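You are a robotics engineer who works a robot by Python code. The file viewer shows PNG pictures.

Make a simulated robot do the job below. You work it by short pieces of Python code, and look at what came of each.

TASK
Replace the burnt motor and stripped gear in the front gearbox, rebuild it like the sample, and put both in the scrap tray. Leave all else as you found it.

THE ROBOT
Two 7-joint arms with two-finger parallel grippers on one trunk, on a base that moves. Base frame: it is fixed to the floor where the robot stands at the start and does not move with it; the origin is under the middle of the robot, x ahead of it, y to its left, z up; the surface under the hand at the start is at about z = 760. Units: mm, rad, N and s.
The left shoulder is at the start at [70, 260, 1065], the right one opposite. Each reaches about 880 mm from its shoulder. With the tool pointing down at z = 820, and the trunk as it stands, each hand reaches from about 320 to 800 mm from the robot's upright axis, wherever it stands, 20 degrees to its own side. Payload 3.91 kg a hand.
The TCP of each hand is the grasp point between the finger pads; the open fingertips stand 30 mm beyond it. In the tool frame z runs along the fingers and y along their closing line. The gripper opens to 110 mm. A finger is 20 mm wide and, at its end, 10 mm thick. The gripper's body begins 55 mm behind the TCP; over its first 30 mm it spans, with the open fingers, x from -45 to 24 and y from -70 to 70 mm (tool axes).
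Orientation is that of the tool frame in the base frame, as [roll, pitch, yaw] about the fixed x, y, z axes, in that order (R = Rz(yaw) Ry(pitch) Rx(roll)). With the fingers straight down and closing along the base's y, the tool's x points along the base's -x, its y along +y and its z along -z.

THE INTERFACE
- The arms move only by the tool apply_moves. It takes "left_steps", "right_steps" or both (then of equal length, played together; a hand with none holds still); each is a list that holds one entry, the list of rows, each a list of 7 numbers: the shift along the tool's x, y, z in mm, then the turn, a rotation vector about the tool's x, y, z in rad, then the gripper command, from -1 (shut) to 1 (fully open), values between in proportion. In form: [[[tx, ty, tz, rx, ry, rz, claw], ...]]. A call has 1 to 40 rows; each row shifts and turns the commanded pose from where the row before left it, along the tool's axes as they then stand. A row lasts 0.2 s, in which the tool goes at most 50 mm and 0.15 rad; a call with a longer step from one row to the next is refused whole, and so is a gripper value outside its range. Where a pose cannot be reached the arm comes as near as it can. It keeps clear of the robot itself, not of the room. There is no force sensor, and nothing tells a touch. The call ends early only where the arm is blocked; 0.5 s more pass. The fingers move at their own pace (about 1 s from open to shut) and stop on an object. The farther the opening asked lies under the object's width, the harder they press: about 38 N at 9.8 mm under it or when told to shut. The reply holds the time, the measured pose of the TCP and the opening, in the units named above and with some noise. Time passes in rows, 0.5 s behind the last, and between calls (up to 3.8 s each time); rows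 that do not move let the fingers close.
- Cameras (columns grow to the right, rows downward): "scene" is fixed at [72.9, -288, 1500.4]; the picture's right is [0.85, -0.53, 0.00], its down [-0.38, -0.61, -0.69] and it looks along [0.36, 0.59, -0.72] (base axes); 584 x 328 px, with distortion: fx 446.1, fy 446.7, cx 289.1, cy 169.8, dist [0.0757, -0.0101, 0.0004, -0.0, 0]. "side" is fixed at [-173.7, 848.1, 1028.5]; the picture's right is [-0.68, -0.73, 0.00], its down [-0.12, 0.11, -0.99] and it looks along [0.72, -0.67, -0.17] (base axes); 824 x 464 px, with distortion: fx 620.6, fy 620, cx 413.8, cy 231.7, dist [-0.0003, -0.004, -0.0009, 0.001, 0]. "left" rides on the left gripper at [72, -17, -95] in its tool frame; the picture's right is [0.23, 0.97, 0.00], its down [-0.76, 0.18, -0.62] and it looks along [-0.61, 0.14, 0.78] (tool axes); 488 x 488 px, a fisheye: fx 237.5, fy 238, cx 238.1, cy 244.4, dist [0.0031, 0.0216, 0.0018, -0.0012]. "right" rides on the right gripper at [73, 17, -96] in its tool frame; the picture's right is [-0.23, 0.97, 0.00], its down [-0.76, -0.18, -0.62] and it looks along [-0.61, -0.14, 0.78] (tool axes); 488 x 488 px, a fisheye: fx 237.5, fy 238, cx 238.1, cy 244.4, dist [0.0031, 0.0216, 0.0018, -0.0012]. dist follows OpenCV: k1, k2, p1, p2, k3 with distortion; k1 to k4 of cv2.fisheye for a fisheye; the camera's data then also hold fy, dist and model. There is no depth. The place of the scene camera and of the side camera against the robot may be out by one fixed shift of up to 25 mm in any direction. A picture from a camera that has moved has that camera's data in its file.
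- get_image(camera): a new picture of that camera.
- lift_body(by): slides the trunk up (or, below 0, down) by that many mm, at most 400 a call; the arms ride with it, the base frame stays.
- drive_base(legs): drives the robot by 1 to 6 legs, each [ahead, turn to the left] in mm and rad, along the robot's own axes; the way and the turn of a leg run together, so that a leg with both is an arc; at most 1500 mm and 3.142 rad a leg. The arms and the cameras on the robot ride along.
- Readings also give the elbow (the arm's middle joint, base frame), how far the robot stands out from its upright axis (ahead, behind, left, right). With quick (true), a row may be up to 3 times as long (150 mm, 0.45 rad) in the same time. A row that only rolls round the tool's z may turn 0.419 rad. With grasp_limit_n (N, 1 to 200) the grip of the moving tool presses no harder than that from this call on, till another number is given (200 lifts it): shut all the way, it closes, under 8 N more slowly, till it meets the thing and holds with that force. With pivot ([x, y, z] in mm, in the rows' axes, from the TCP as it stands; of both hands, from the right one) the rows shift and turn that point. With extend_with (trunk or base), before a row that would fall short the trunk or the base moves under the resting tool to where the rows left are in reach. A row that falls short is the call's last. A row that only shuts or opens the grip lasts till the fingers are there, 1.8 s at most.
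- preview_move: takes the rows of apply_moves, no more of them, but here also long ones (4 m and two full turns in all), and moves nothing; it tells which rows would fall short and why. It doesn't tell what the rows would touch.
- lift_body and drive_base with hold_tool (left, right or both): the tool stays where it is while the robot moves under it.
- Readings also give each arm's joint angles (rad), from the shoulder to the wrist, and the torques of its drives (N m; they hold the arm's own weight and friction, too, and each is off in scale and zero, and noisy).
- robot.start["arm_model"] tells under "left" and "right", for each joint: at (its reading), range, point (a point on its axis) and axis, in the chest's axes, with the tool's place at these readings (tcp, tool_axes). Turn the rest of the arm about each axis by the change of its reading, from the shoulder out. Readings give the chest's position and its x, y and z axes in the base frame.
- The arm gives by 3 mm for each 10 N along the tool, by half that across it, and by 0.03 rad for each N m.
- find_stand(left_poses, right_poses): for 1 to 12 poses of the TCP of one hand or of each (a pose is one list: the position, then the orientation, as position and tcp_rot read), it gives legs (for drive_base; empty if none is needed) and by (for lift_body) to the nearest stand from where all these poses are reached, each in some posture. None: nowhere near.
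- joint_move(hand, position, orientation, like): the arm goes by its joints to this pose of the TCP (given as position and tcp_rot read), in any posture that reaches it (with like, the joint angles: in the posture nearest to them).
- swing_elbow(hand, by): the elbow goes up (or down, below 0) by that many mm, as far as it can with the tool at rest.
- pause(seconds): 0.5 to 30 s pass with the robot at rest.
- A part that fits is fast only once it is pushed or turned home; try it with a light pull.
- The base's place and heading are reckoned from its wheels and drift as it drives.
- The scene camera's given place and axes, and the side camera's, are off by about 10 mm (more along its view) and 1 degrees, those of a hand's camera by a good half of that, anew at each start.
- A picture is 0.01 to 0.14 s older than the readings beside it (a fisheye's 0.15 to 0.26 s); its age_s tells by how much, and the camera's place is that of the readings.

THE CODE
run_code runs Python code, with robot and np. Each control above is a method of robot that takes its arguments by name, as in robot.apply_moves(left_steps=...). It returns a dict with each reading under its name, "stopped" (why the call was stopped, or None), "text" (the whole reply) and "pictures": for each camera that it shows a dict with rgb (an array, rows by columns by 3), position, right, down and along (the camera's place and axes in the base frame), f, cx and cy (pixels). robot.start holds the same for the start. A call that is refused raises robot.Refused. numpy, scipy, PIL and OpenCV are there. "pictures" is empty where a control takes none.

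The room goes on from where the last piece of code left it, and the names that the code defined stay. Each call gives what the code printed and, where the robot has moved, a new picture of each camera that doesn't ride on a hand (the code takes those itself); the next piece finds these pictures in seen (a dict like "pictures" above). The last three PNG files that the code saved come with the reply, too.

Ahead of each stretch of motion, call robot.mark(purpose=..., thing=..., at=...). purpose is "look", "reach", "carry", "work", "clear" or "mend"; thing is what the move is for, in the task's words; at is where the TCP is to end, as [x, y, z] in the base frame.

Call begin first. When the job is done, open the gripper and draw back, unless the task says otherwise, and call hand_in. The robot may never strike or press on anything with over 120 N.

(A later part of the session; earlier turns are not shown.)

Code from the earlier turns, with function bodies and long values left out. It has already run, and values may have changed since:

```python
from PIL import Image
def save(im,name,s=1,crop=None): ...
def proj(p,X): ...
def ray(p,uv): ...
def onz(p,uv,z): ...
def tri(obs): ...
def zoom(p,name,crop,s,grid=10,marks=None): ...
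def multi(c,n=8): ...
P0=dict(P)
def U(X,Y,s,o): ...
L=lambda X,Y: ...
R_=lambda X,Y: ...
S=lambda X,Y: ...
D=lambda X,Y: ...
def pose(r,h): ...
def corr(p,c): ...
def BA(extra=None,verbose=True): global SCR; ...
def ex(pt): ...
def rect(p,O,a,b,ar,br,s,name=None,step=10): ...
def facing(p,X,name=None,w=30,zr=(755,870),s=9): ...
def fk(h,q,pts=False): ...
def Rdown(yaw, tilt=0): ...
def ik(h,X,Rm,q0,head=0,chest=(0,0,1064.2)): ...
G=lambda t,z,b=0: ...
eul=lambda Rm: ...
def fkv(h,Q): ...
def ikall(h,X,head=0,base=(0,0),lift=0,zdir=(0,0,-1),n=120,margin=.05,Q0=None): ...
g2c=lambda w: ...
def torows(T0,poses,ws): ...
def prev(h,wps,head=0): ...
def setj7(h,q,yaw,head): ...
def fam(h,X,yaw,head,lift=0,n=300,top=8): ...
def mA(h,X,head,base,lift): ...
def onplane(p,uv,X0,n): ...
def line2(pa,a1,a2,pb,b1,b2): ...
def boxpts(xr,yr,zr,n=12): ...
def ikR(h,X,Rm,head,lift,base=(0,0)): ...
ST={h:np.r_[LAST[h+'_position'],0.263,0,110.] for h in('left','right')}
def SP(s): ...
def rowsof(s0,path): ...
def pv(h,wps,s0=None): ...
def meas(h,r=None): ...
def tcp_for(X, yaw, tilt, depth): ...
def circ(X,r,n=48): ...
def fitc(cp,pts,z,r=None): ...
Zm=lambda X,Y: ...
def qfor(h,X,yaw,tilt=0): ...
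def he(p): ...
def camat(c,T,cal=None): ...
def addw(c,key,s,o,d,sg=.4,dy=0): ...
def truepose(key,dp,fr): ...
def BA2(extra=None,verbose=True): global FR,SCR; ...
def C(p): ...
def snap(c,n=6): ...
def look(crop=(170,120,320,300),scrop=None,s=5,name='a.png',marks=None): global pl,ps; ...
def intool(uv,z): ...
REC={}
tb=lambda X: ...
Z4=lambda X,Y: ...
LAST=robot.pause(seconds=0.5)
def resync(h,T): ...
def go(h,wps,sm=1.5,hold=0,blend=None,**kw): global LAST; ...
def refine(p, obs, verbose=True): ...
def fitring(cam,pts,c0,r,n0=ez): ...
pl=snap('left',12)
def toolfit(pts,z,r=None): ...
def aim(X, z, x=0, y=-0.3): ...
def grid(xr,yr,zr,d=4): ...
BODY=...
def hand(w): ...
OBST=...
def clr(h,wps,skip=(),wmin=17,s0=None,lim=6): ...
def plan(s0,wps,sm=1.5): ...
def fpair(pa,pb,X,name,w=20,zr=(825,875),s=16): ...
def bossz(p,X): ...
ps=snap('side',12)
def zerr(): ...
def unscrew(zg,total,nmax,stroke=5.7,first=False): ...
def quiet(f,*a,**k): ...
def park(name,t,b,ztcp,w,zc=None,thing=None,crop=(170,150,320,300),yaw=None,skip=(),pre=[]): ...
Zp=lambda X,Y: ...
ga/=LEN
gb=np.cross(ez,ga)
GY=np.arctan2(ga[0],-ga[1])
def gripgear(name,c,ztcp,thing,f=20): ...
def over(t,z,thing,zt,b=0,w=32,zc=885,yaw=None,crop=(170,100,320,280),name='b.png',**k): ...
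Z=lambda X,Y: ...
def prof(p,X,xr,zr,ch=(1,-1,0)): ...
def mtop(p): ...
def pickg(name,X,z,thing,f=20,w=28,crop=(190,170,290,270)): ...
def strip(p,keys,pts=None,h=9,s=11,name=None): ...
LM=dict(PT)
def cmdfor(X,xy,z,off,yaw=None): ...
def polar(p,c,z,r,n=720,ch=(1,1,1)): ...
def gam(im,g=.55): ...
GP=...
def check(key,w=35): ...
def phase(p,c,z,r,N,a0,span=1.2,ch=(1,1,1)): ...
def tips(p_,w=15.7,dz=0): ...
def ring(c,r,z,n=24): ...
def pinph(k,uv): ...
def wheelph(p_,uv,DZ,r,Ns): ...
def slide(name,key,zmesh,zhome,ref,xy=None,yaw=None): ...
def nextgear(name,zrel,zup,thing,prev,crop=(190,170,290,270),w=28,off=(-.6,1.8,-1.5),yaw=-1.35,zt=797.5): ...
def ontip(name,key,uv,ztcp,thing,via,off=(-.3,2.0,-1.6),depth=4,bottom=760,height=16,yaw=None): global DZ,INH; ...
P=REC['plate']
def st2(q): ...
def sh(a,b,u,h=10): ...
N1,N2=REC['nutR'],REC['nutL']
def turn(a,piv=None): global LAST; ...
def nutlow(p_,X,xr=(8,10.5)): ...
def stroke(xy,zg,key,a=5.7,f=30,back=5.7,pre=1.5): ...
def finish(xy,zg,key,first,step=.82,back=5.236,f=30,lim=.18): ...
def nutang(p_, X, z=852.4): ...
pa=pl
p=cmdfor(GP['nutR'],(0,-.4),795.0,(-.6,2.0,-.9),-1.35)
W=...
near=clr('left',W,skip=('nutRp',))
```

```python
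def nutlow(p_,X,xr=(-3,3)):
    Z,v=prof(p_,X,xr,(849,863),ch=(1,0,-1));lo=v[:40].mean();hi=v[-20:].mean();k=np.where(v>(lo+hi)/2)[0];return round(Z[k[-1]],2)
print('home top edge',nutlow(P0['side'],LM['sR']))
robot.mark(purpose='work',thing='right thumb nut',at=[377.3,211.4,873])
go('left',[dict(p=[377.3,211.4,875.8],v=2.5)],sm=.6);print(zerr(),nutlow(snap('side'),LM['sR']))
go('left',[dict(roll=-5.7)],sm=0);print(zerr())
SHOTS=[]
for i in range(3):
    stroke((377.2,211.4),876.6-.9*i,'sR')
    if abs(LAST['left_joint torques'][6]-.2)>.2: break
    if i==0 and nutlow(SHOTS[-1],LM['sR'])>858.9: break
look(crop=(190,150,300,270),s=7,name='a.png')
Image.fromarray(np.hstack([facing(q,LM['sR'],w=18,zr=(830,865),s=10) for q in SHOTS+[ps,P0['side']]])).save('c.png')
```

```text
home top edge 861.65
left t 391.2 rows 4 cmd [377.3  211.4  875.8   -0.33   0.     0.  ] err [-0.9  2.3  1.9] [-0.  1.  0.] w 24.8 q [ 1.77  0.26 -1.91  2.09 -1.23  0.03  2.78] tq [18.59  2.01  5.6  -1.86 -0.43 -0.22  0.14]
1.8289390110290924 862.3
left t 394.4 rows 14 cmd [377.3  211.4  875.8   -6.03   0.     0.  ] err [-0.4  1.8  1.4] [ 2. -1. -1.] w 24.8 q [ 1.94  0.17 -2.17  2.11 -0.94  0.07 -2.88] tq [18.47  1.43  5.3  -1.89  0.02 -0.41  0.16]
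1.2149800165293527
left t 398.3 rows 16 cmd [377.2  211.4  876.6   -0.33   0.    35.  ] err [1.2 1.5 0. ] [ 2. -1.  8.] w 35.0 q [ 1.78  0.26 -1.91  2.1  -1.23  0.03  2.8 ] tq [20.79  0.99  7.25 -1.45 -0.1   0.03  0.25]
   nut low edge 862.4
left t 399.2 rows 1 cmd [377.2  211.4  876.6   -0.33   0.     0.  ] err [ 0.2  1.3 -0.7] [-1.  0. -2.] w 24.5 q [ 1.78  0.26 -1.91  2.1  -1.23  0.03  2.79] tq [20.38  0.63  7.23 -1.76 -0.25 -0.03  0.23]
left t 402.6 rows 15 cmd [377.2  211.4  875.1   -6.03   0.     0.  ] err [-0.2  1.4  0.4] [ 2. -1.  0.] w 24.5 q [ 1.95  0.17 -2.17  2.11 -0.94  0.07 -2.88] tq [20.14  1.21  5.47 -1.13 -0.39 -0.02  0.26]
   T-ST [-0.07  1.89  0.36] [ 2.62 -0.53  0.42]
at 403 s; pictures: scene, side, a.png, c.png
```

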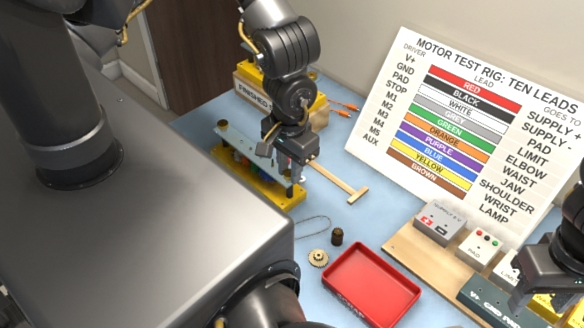

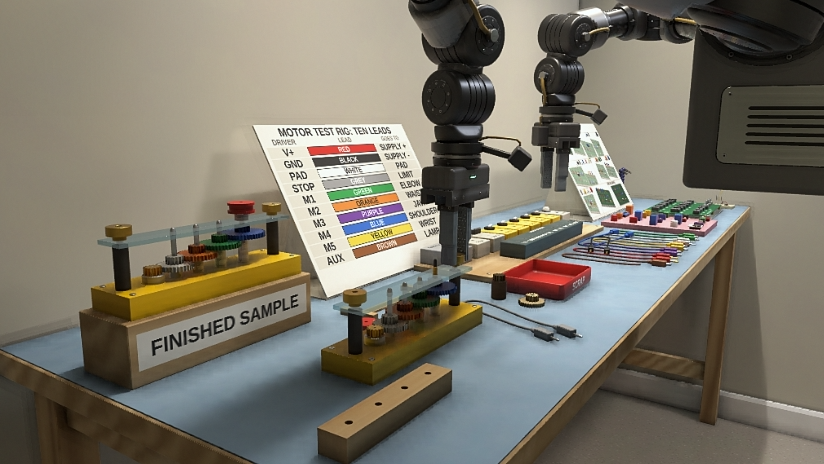

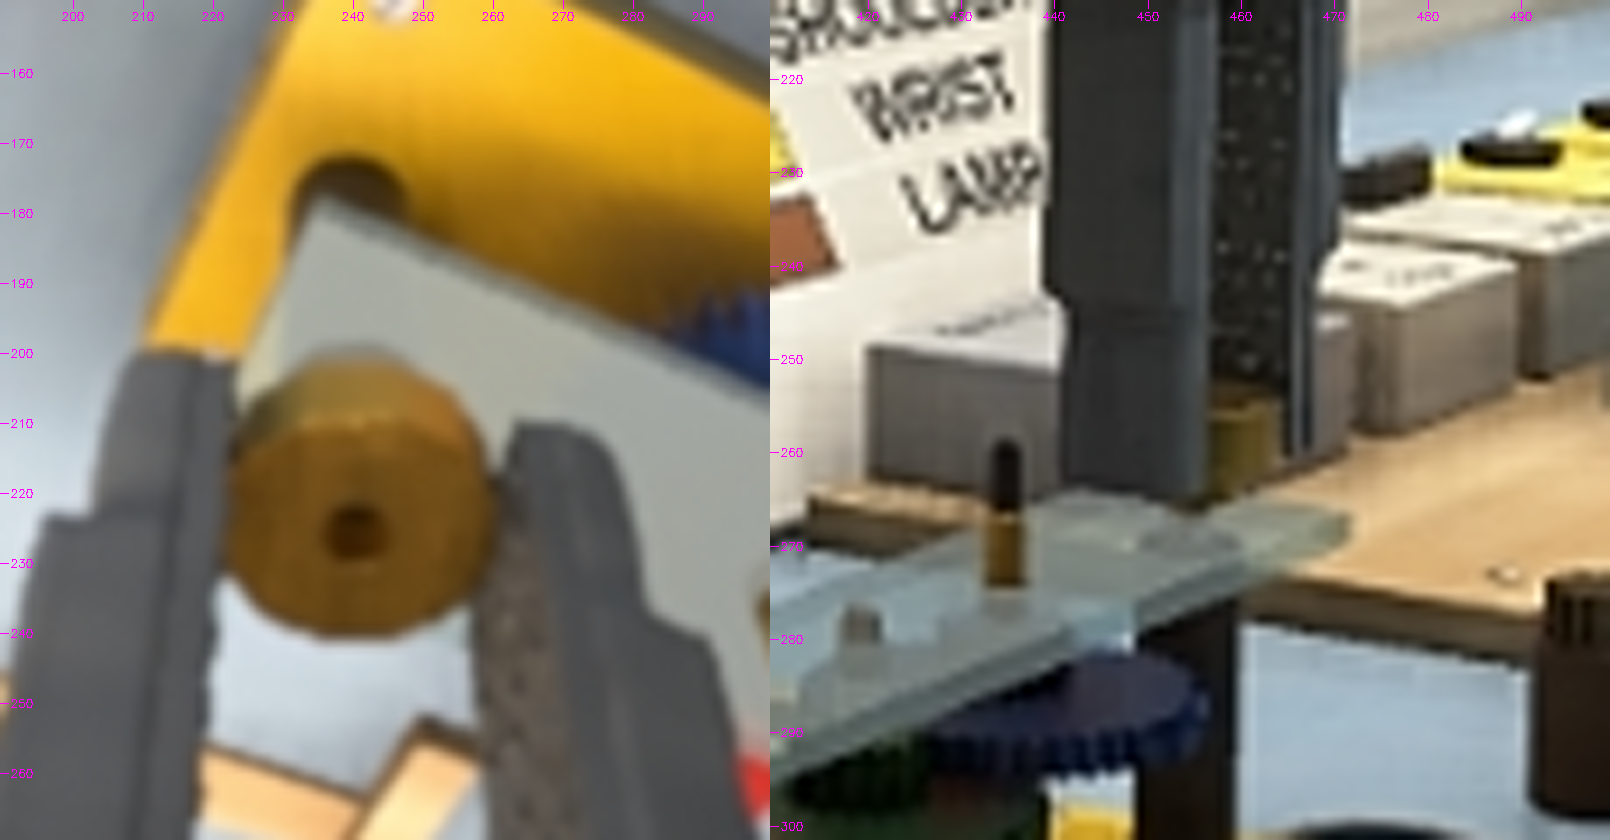

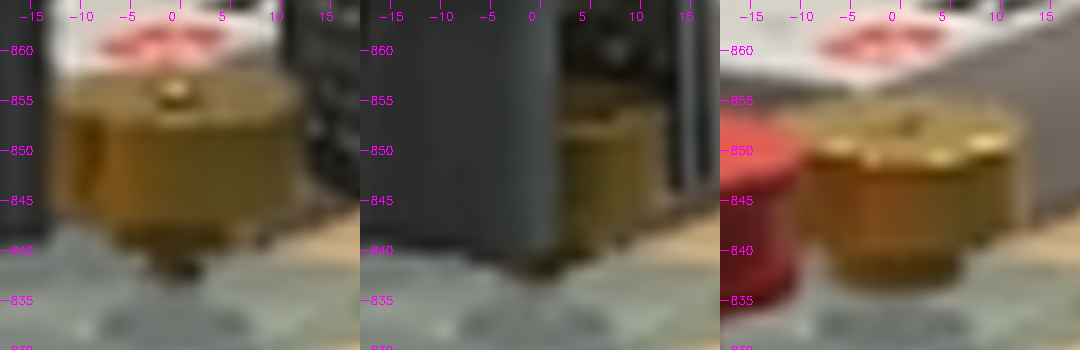

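```python
def nutlow(p_,X,xr=(3.5,5.5)):
    Z,v=prof(p_,X,xr,(833,844),ch=(0,0,1));lo=v[-25:].mean();hi=v[:15].mean();return round(Z[np.argmax(v<(lo+hi)/2)],2)
print('home',nutlow(P0['side'],LM['sR']),'after 1',nutlow(SHOTS[0],LM['sR']))
okk=True
for i in(1,2):
    stroke((377.2,211.4),876.3-.9*i,'sR')
    if abs(LAST['left_joint torques'][6]-.2)>.2: okk=False;break
if okk: finish((377.2,211.4),873.8,'sR',2.05,back=4.19)
look(crop=(205,190,275,255),s=10,name='a.png')
Image.fromarray(np.hstack([facing(q,LM['sR'],w=18,zr=(830,865),s=8) for q in SHOTS+[ps,P0['side']]])).save('c.png')
```

```text
home 836.45 after 1 839.7
left t 406.7 rows 16 cmd [377.2  211.4  875.4   -0.33   0.    35.  ] err [-0.5  1.8 -0.2] [-3.  1.  4.] w 34.8 q [ 1.77  0.26 -1.9   2.1  -1.23  0.03  2.79] tq [19.85  1.57  6.93 -1.31 -0.04  0.03  0.17]
   nut low edge 838.65
left t 407.8 rows 1 cmd [377.2  211.4  875.4   -0.33   0.     0.  ] err [-0.3  1.4 -0.3] [-3.  1.  3.] w 24.9 q [ 1.77  0.27 -1.9   2.1  -1.23  0.03  2.79] tq [21.32  2.79  6.18 -1.77 -1.08  0.01  0.15]
left t 411.4 rows 15 cmd [377.2  211.4  873.9   -6.03   0.     0.  ] err [ 0.3  1.5 -0.5] [-1. -2. -1.] w 24.8 q [ 1.94  0.17 -2.17  2.11 -0.94  0.06 -2.88] tq [19.84  2.91  4.92 -1.46 -0.52 -0.08  0.19]
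left t 415.3 rows 16 cmd [377.2  211.4  874.5   -0.33   0.    35.  ] err [-1.1  2.6 -0.8] [ 1. -0.  6.] w 34.6 q [ 1.76  0.26 -1.9   2.1  -1.24  0.02  2.79] tq [19.84  1.43  7.13 -1.14 -0.14  0.    0.24]
   nut low edge 837.7
left t 416.2 rows 1 cmd [377.2  211.4  874.5   -0.33   0.     0.  ] err [-1.5  2.1 -0.1] [-2. -0.  0.] w 24.7 q [ 1.76  0.26 -1.9   2.09 -1.24  0.02  2.78] tq [20.48  2.59  6.64 -2.43 -0.61 -0.4   0.17]
left t 419.6 rows 15 cmd [377.2  211.4  873.    -6.03   0.     0.  ] err [ 0.4  2.1 -0.2] [-2.  3. -2.] w 24.7 q [ 1.94  0.18 -2.17  2.11 -0.94  0.07 -2.88] tq [20.2   2.96  4.78 -1.12 -0.92  0.11  0.16]
left t 423.0 rows 13 cmd [377.2  211.4  873.8   -1.84   0.    35.  ] err [ 0.1  2.  -1. ] [-4. -6.  3.] w 34.8 q [ 1.81  0.25 -1.98  2.1  -1.16  0.02  1.29] tq [19.51  1.55  6.84 -0.98 -0.21 -0.11  0.18]
   nut low edge 835.6
left t 424.0 rows 1 cmd [377.2  211.4  873.8   -1.84   0.     0.  ] err [ 0.3  2.  -1.2] [-3. -5. -3.] w 24.5 q [ 1.81  0.24 -1.98  2.1  -1.16  0.02  1.28] tq [20.29  0.28  7.65 -1.44  0.35  0.29  0.22]
left t 425.6 rows 6 cmd [377.2  211.4  872.6   -3.89   0.     0.  ] err [ 1.7  1.  -0.7] [-3. -0. -4.] w 24.5 q [ 1.87  0.21 -2.07  2.1  -1.05  0.04 -0.76] tq [18.78  0.83  5.14 -0.75 -0.21  0.36  0.13]
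   turned 2.05 tq7 0.13 lag -3.6 w 24.5
left t 426.5 rows 2 cmd [377.2  211.4  872.6   -4.71   0.     0.  ] err [-0.8  2.9 -1.5] [-1.  2.  6.] w 24.4 q [ 1.9   0.2  -2.11  2.1  -1.01  0.05 -1.56] tq [20.1   1.13  6.29 -1.96 -0.01 -0.05 -0.07]
   turned 2.87 tq7 -0.07 lag 6.4 w 24.4
   T-ST [-0.09  3.22 -0.72] [-0.83  1.64  6.63]
at 426 s; pictures: scene, side, a.png, c.png
```

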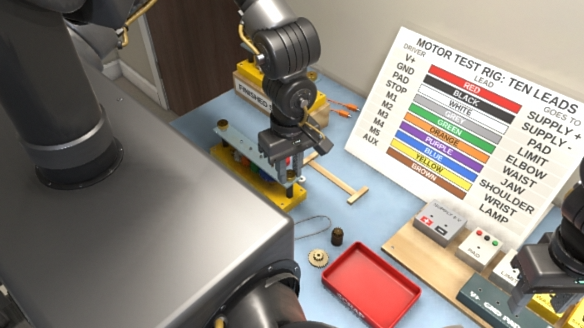

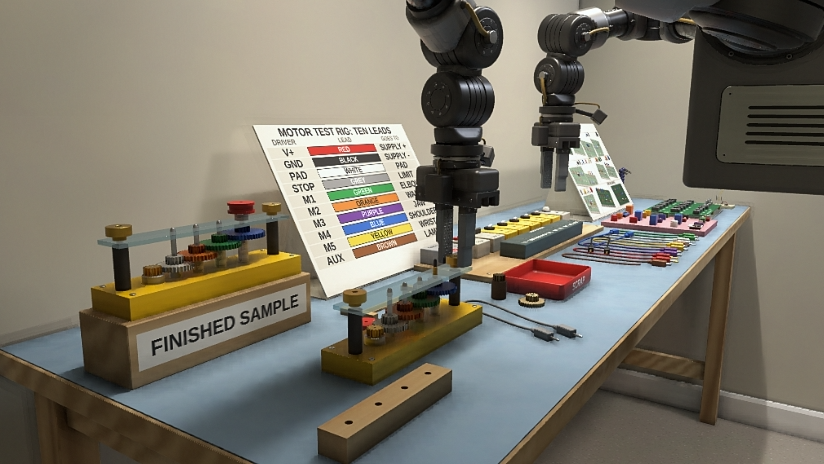

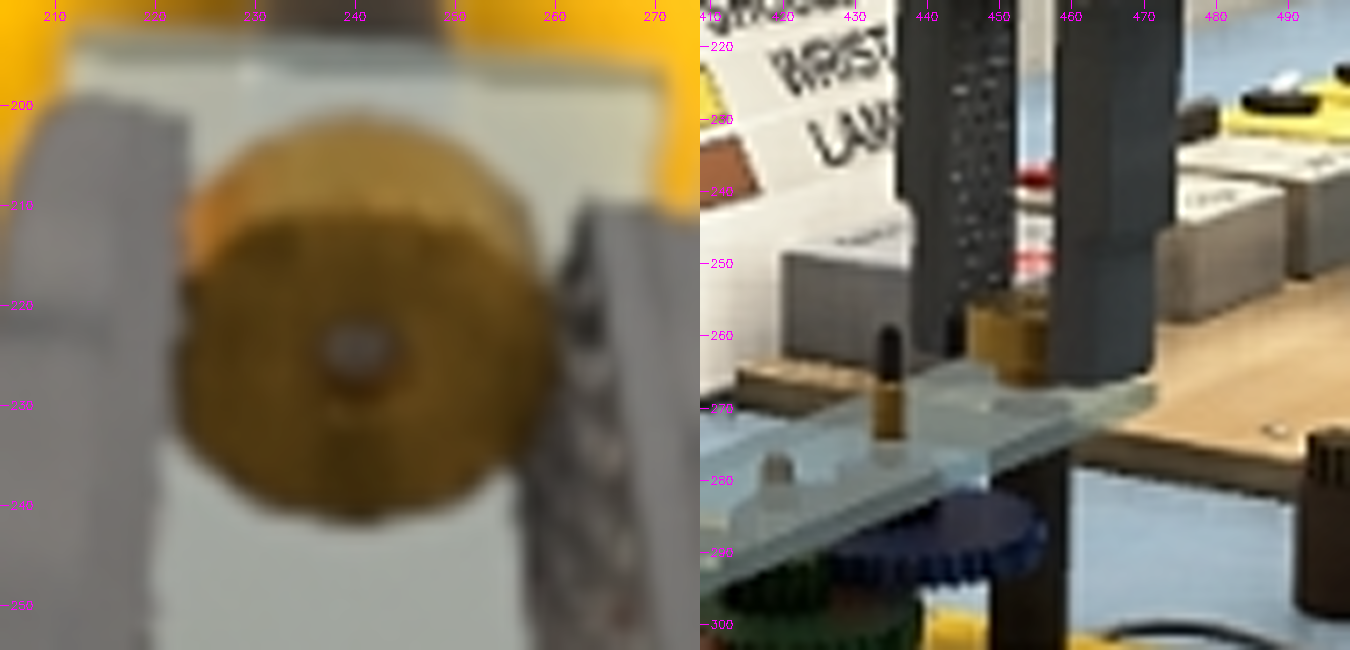

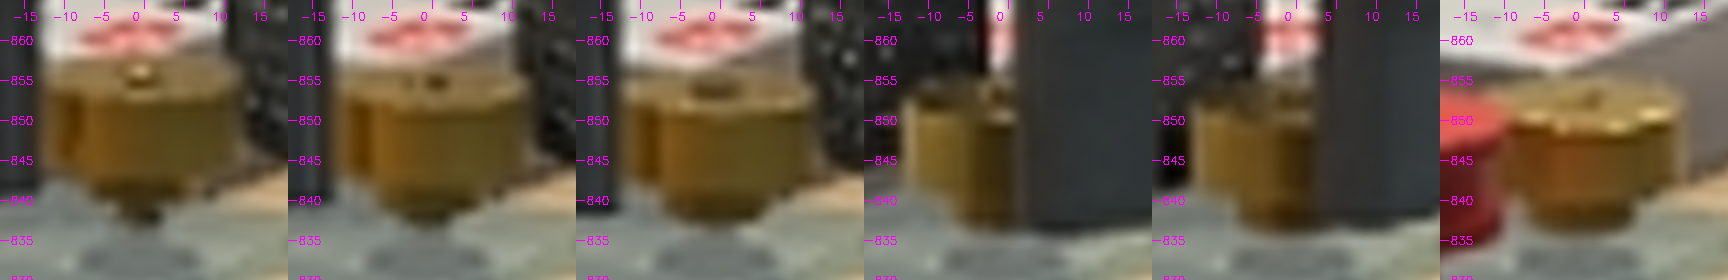

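```python
pl['uv']=(240.2,226.0);pa=pl
go('left',[dict(d=(0,0,2.6),n=1),dict(roll=-.26)],sm=0)
look(crop=(205,190,275,255),s=10,name='a.png');pl['uv']=(240.2,225.3)
Image.fromarray(gam(np.hstack([nutang(pa,None),nutang(pl,None)]),.6)).save('b.png')
Image.fromarray(np.hstack([facing(q,LM['sR'],w=18,zr=(830,865),s=14) for q in [ps,P0['side']]])).save('c.png')
```

```text
left t 427.8 rows 2 cmd [377.2  211.4  875.2   -4.97   0.     0.  ] err [-0.4  3.3 -3.9] [-1.  3.  9.] w 24.4 q [ 1.92  0.19 -2.13  2.1  -0.98  0.06 -1.82] tq [23.42  1.44  8.26 -2.37 -0.13 -0.09  0.06]
   T-ST [ 0.55  3.66 -3.78] [-1.46  4.13  9.82]
at 428 s; pictures: scene, side, a.png, b.png, c.png
```

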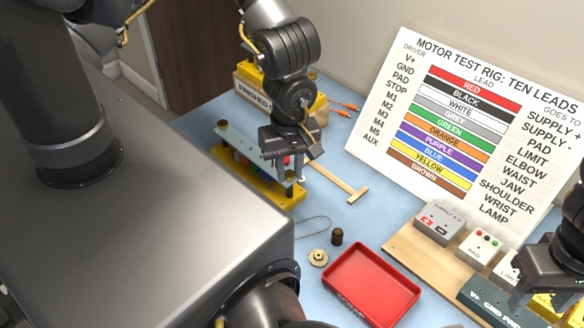

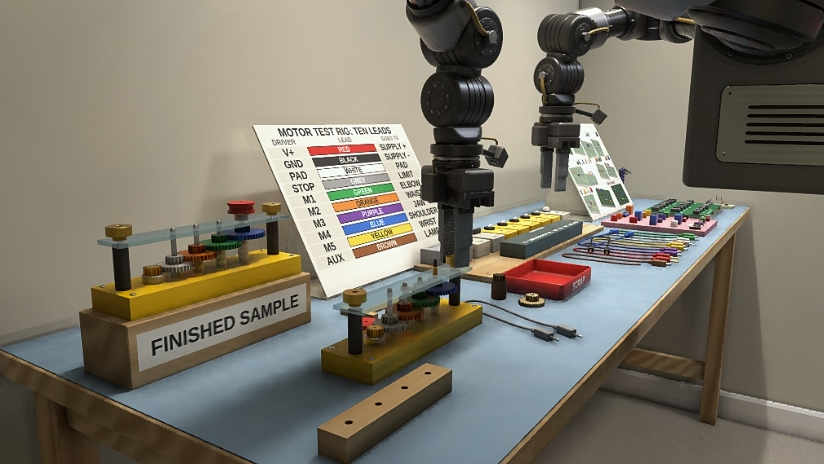

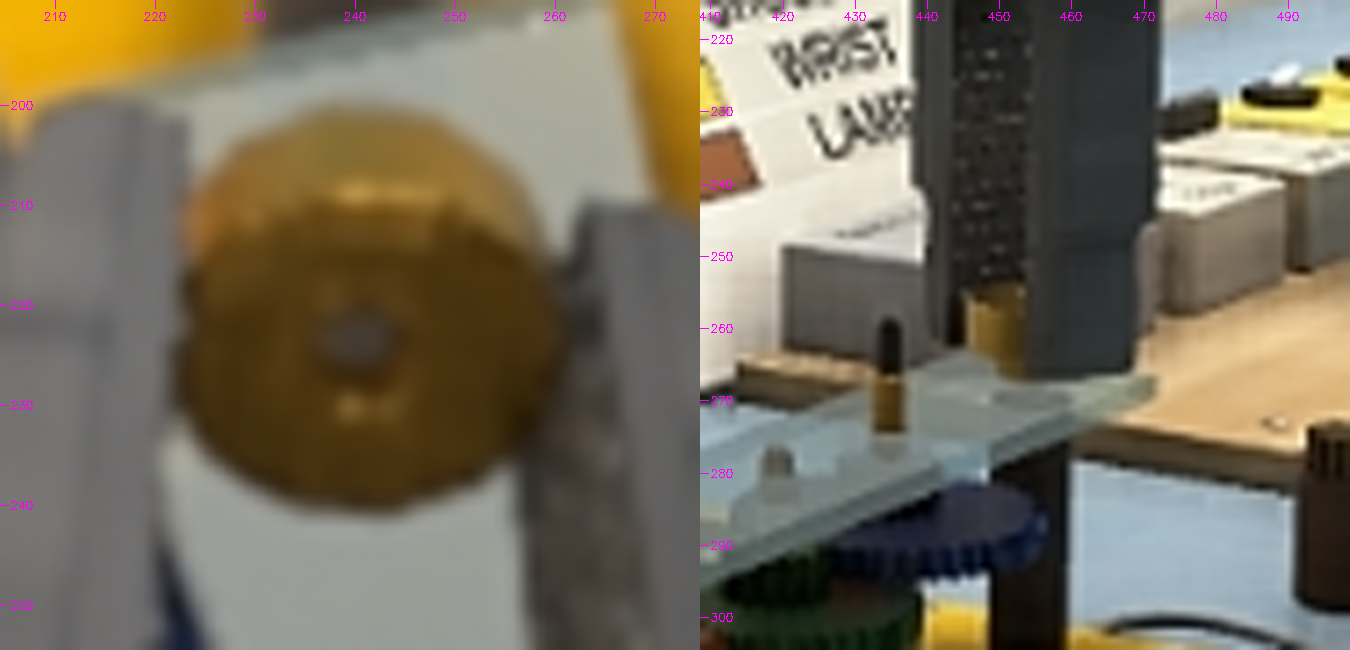

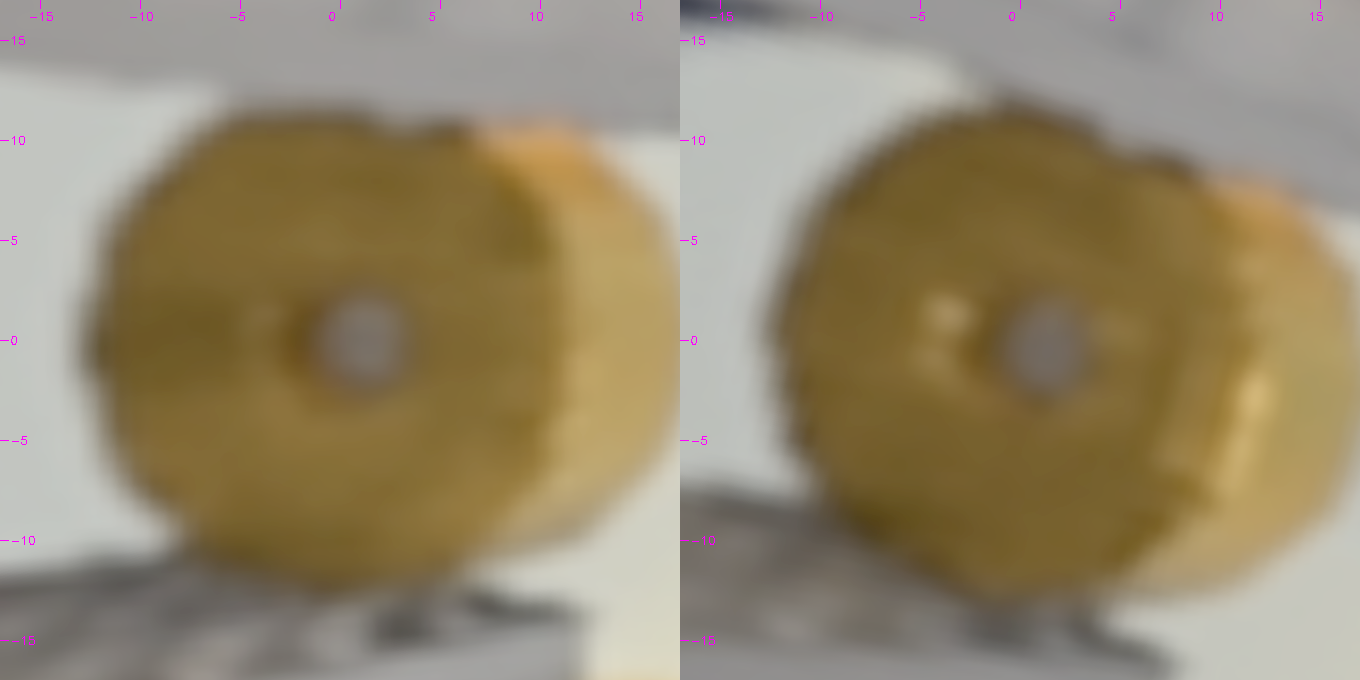

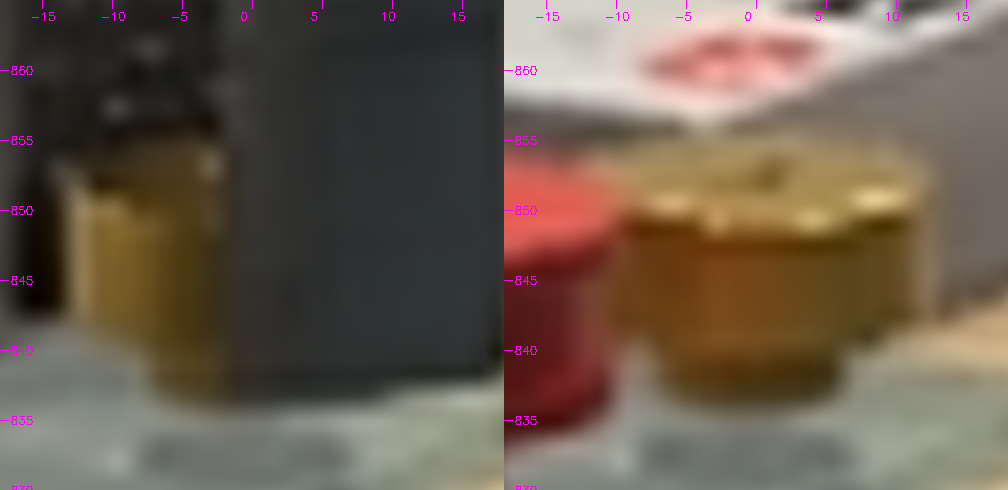

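```python
OBST['nutR']=(217.6,0,13,838,853)
pts={'sp':G(190,768,66),'pu':G(115,773,75)}
qs=[pl,N1['pick']['pl'],P['pick']['pl'],REC['blue']['home']['pl'],P['home']['pl']]
Image.fromarray(np.vstack([np.hstack([strip(q,[k],pts,h=24,s=7) for q in qs]) for k in pts])).save('a.png')
R=REC['red'];S_=REC['spacer']
Image.fromarray(np.hstack([gam(zoom(q,None,(195,170,290,270),4.5,10),.7) for q in(R['pl'],R['park']['pl'],S_['pl'],S_['park']['pl'])])).save('b.png')
Image.fromarray(np.hstack([facing(q,LM['t4'],w=28,zr=(825,880),s=10) for q in [P0['side'],R['ps'],S_['ps']]])).save('c.png')
print(R['ST'],R['pl']['T'][0],R['park']['ST'],R['park']['pl']['T'][0],S_['ST'],S_['pl']['T'][0])
```

```text
[364.15 264.4  875.5   -1.35   0.     0.  ] [364.43 263.98 875.23] [427.56 328.41 791.7   -1.35   0.    46.  ] [427.28 329.67 790.87] [365.63 262.67 870.04  -1.35   0.     0.  ] [365.61 263.44 868.4 ]
at 428 s; pictures: a.png, b.png, c.png
```

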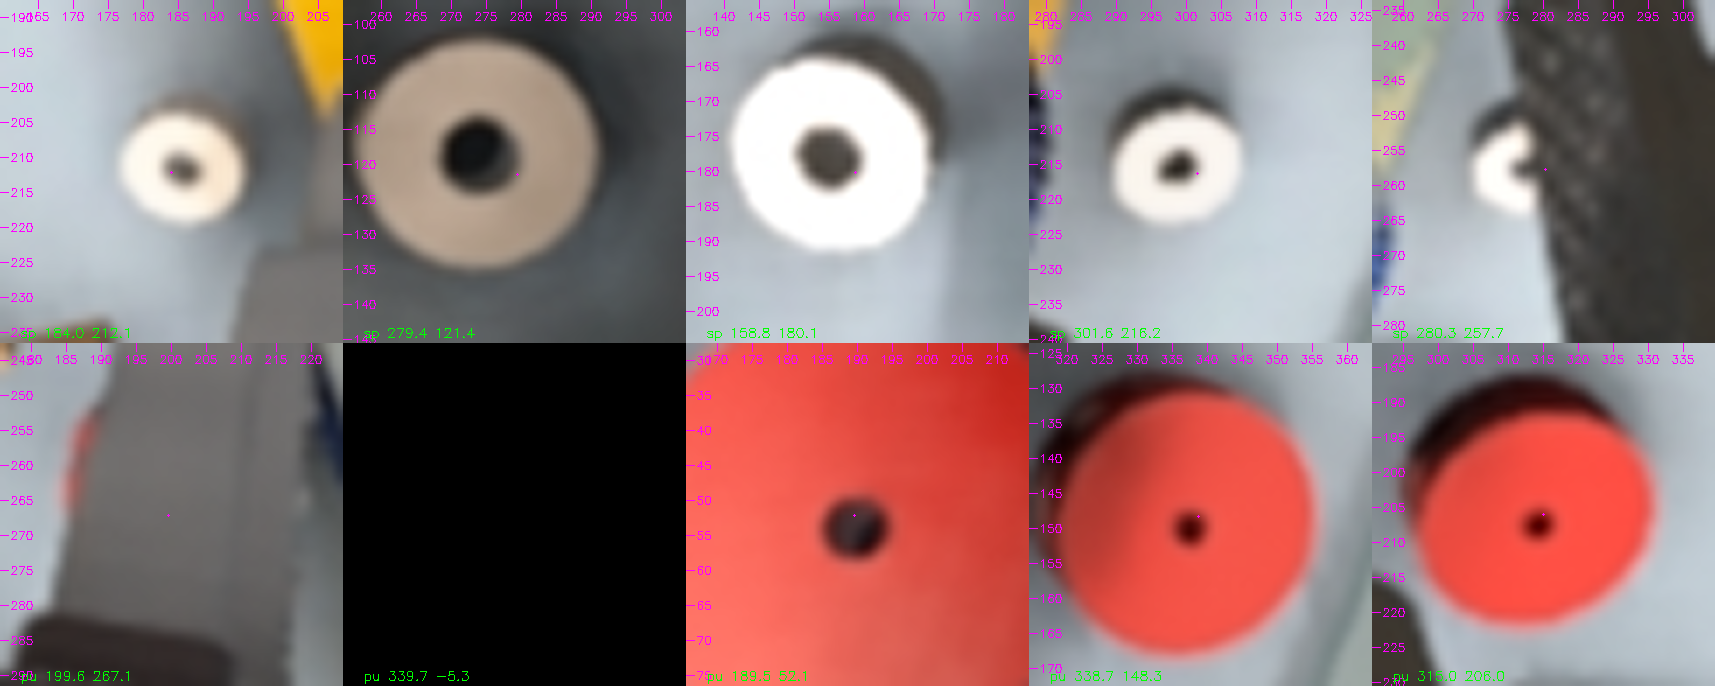

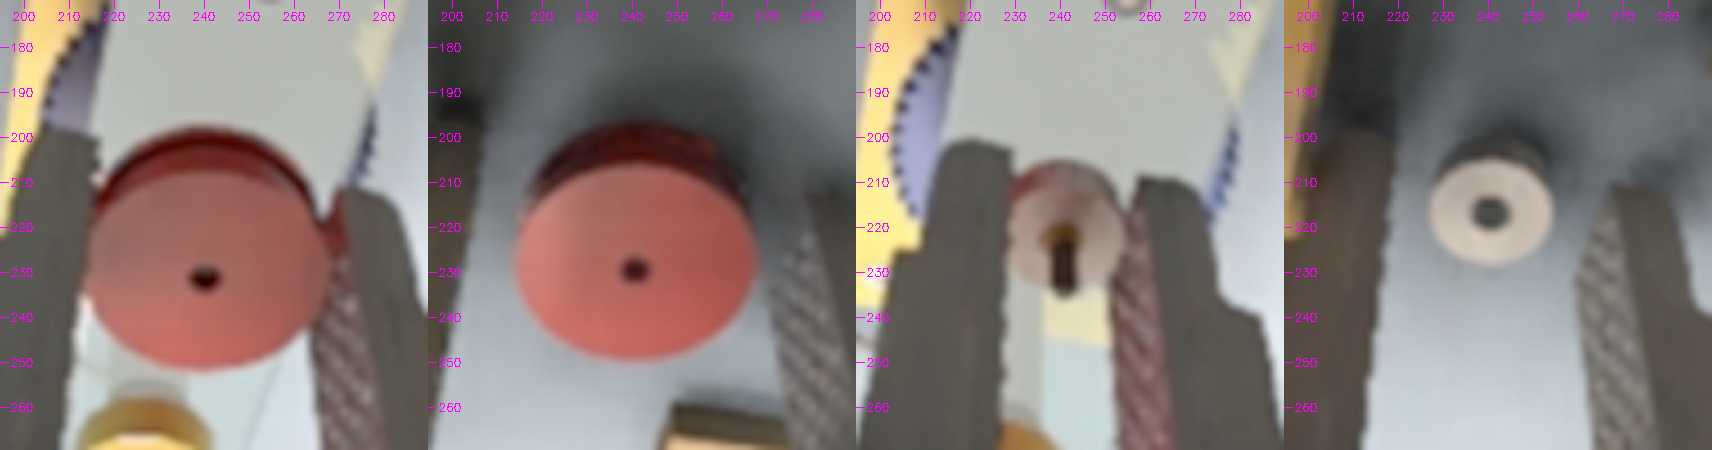

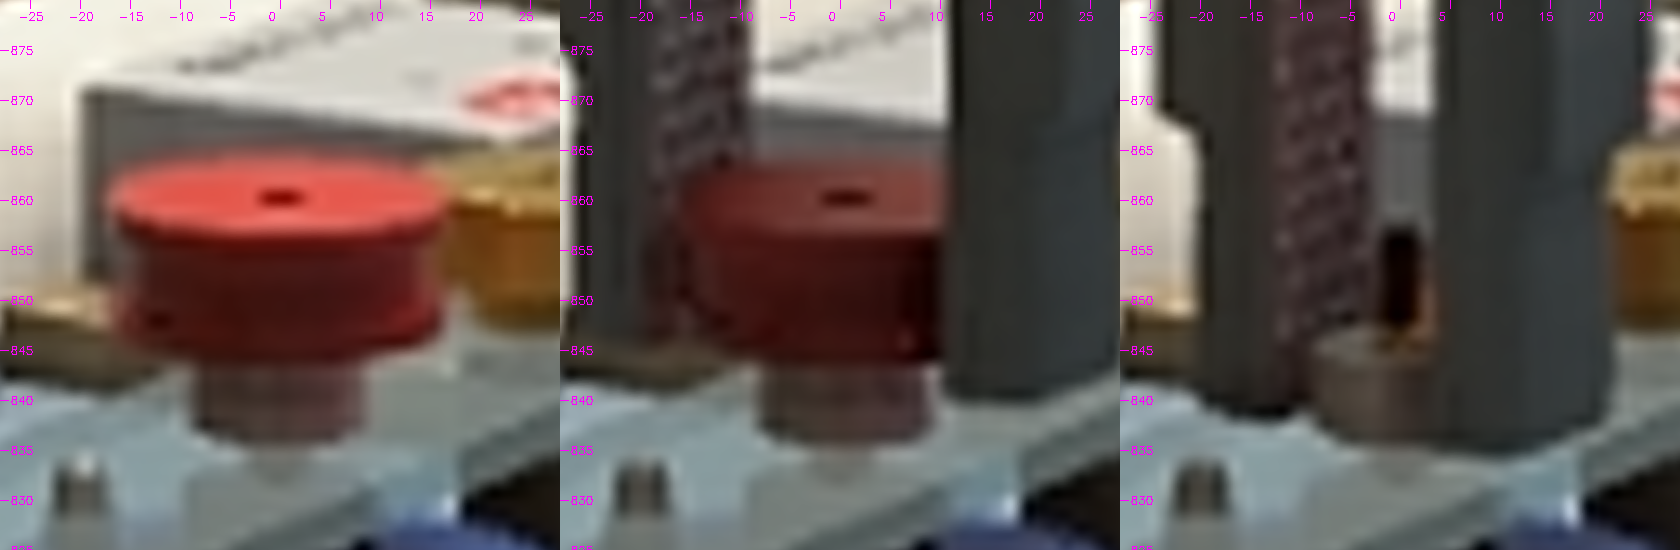

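```python
r=tri([(C(q),np.array(u)) for q,u in zip(qs,[(185.6,211.6),(274,118.6),(155,178),(298.7,215.3)])]);print(r,tb(r[0]));GP['spacer']=r[0]
r=tri([(C(q),np.array(u)) for q,u in zip(qs[2:]+[R['park']['pl']],[(189.8,54),(337.5,150.2),(314.3,207.6),(240.7,229.6)])]);print(r,tb(r[0]));GP['red']=r[0]
YS=GY-np.pi
p=cmdfor(GP['spacer'],(0,-.3),791.6,(-.3,2.0,-1.0),YS);print(p)
s=ST['left'][:3]
W=[dict(d=(0,0,22),v=14,yaw=-4.85,om=.145),dict(p=G(205,897,40),v=20,yaw=-3.9,om=.145,w=32),dict(p=p+[0,0,50],v=20,yaw=YS-.1,om=.145),dict(p=p+[0,0,10],v=20,yaw=YS),dict(p=p,v=4.5)]
near=clr('left',W,skip=('spacer',),s0=np.r_[ST['left'][:5],38],lim=12)
print(BODY.min(0),BODY.max(0))
pv('left',W)
```

```text
(array([432.9 , 254.55, 767.38]), [array([ 0.9, -0.1]), array([0.8, 0.7]), array([0. , 0.6]), array([ 0.4, -0.2])]) [189.62  63.38 767.38]
(array([428.06, 328.38, 773.02]), [array([-1. ,  1.1]), array([ 0.6, -0.2]), array([ 0. , -0.3]), array([ 0., -0.])]) [116.54  74.93 773.02]
[433.26 252.26 792.6 ]
   near: {'plate': 5.5, 'nutR': 5.5}
[ -45.  -57. -135.] [108.  57. -55.]
20 rows: every row is in reach
at 428 s; pictures: scene, side
```

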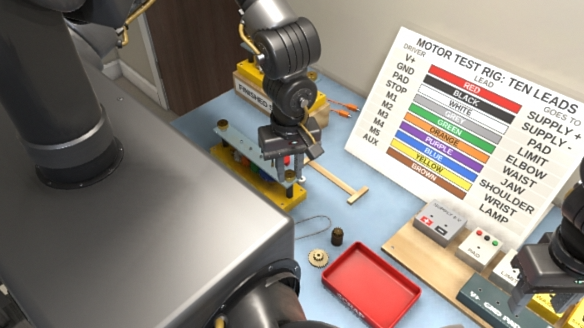

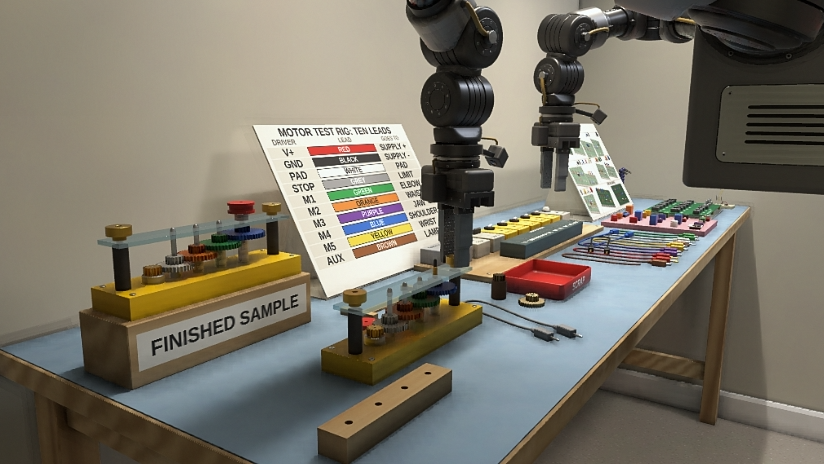

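```python
robot.mark(purpose='clear',thing='right thumb nut',at=[377.2,211.4,897])
go('left',[dict(z=873,w=38,n=1)],sm=0)
robot.mark(purpose='reach',thing='spacer',at=list(p))
go('left',W,sm=1.3)
go('left',[dict(w=0,n=1)],sm=0,grasp_limit_n=15)
look(crop=(205,185,275,255),s=10,name='a.png');S_['pick']=dict(ST=ST['left'].copy(),pl=pl,ps=ps);OBST.pop('spacer')
Image.fromarray(pl['rgb']).resize((976,976),Image.LANCZOS).save('b.png')
```

```text
left t 429.3 rows 1 cmd [377.2  211.4  873.    -4.97   0.    38.  ] err [ 0.4  2.  -1.7] [-5.  1. -3.] w 37.4 q [ 1.91  0.19 -2.13  2.1  -0.98  0.06 -1.83] tq [19.73  2.09  5.96 -1.69 -0.04 -0.13  0.17]
left t 433.6 rows 20 cmd [433.26 252.26 792.6   -2.92   0.    32.  ] err [0.94 2.54 0.3 ] [-4. -1. -2.] w 32.4 q [ 1.65  0.27 -2.09  1.78 -1.06 -0.02 -0.13] tq [21.5   0.45  6.58 -1.16 -0.04  0.01  0.14]
left t 435.0 rows 1 cmd [433.26 252.26 792.6   -2.92   0.     0.  ] err [ 0.14  2.24 -1.2 ] [-4. -1. -2.] w 16.7 q [ 1.65  0.27 -2.09  1.78 -1.06 -0.02 -0.13] tq [22.08  0.57  6.87 -1.16 -0.12 -0.05  0.16]
   T-ST [ 0.39  2.44 -1.59] [-4.05 -0.97 -1.72]
at 435 s; pictures: scene, side, a.png, b.png
```

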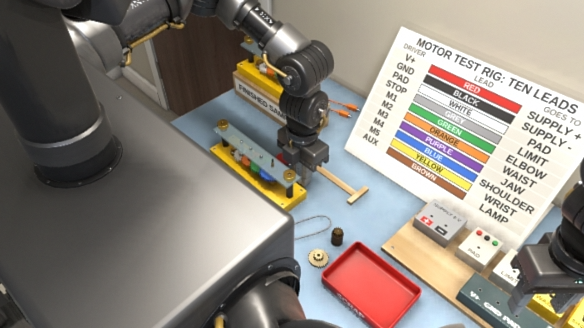

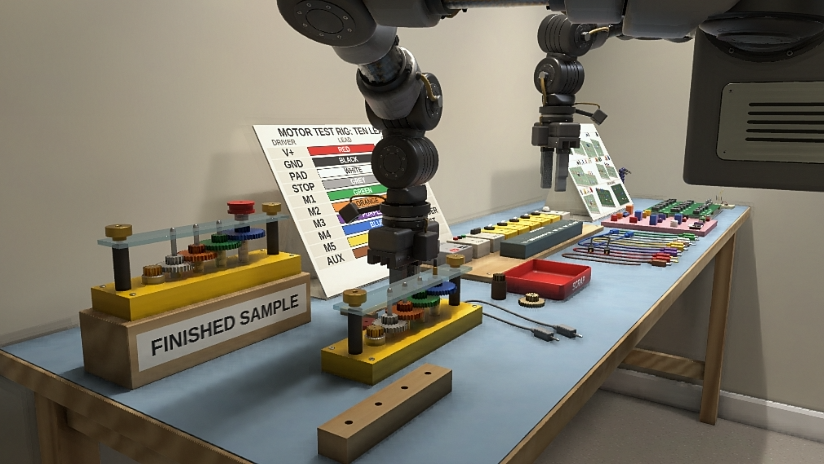

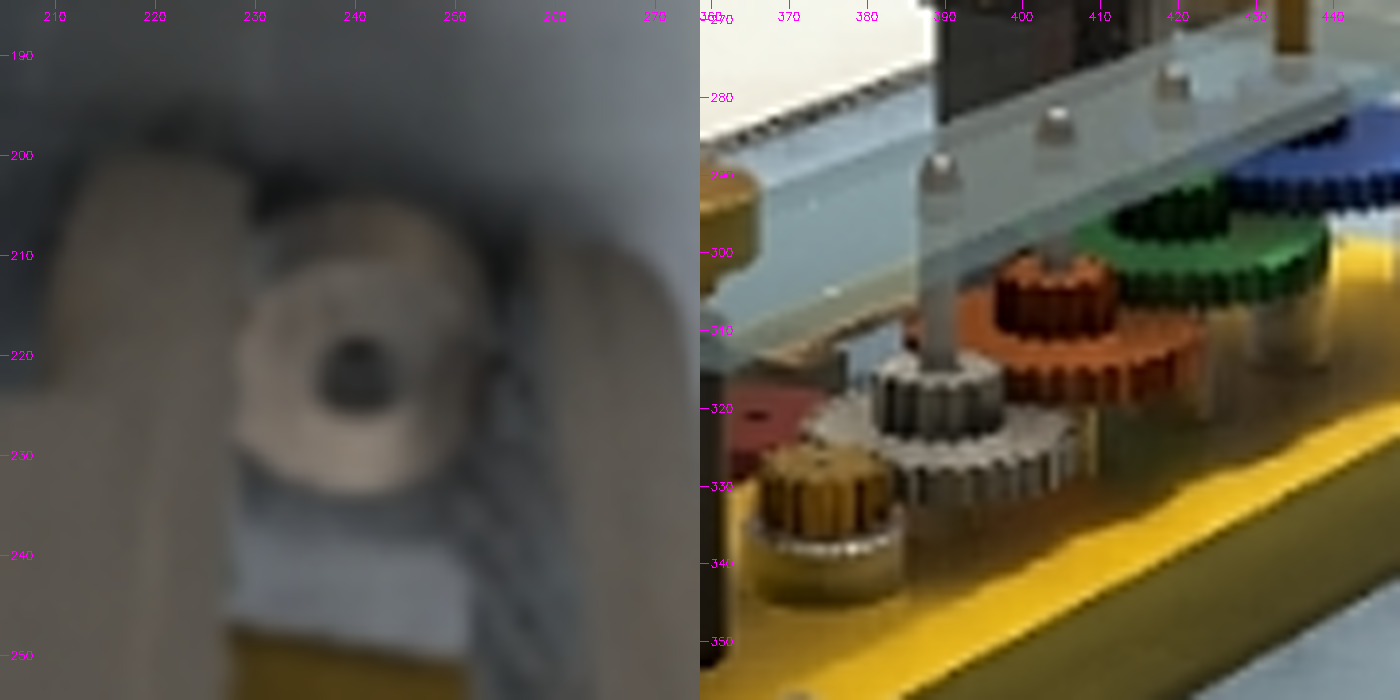

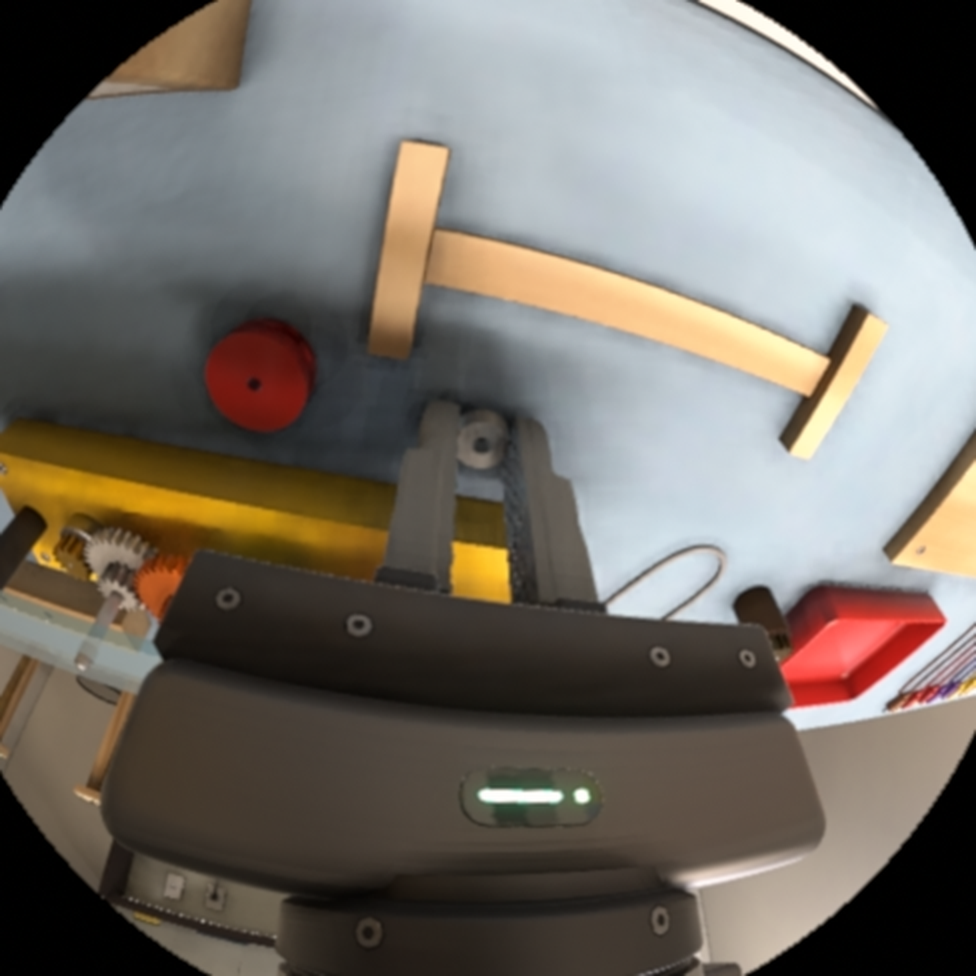

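```python
ks=['sFR','t1','t2','t3','t4','nutR']
ontip('spacer','t4',(240.2,222.0),791.6,'spacer',[dict(d=(0,0,16),v=10),dict(p=G(189,885,65),v=30),dict(p=G(180,912,40),v=26)],off=(-.2,2.0,-1.3),height=8,depth=4)
```

```text
in hand [ 0.32 -0.22 23.6 ]
[365.56 262.14 890.6 ]
   near: {'t4': 5.1, 'nutR': 5.7}
left t 438.3 rows 16 cmd [365.56 262.14 886.6   -2.92   0.     0.  ] err [ 0.84  1.76 -0.5 ] [-4. -1. -2.] w 16.6 q [ 1.86  0.39 -2.01  2.17 -1.15  0.04  0.12] tq [19.29 -0.1   6.41 -1.57 -0.13 -0.19  0.18]
   T-ST [ 0.47  3.07 -1.29] [-4.06 -0.29 -2.01]
at 438 s; pictures: scene, side, a.png, b.png, c.png
```

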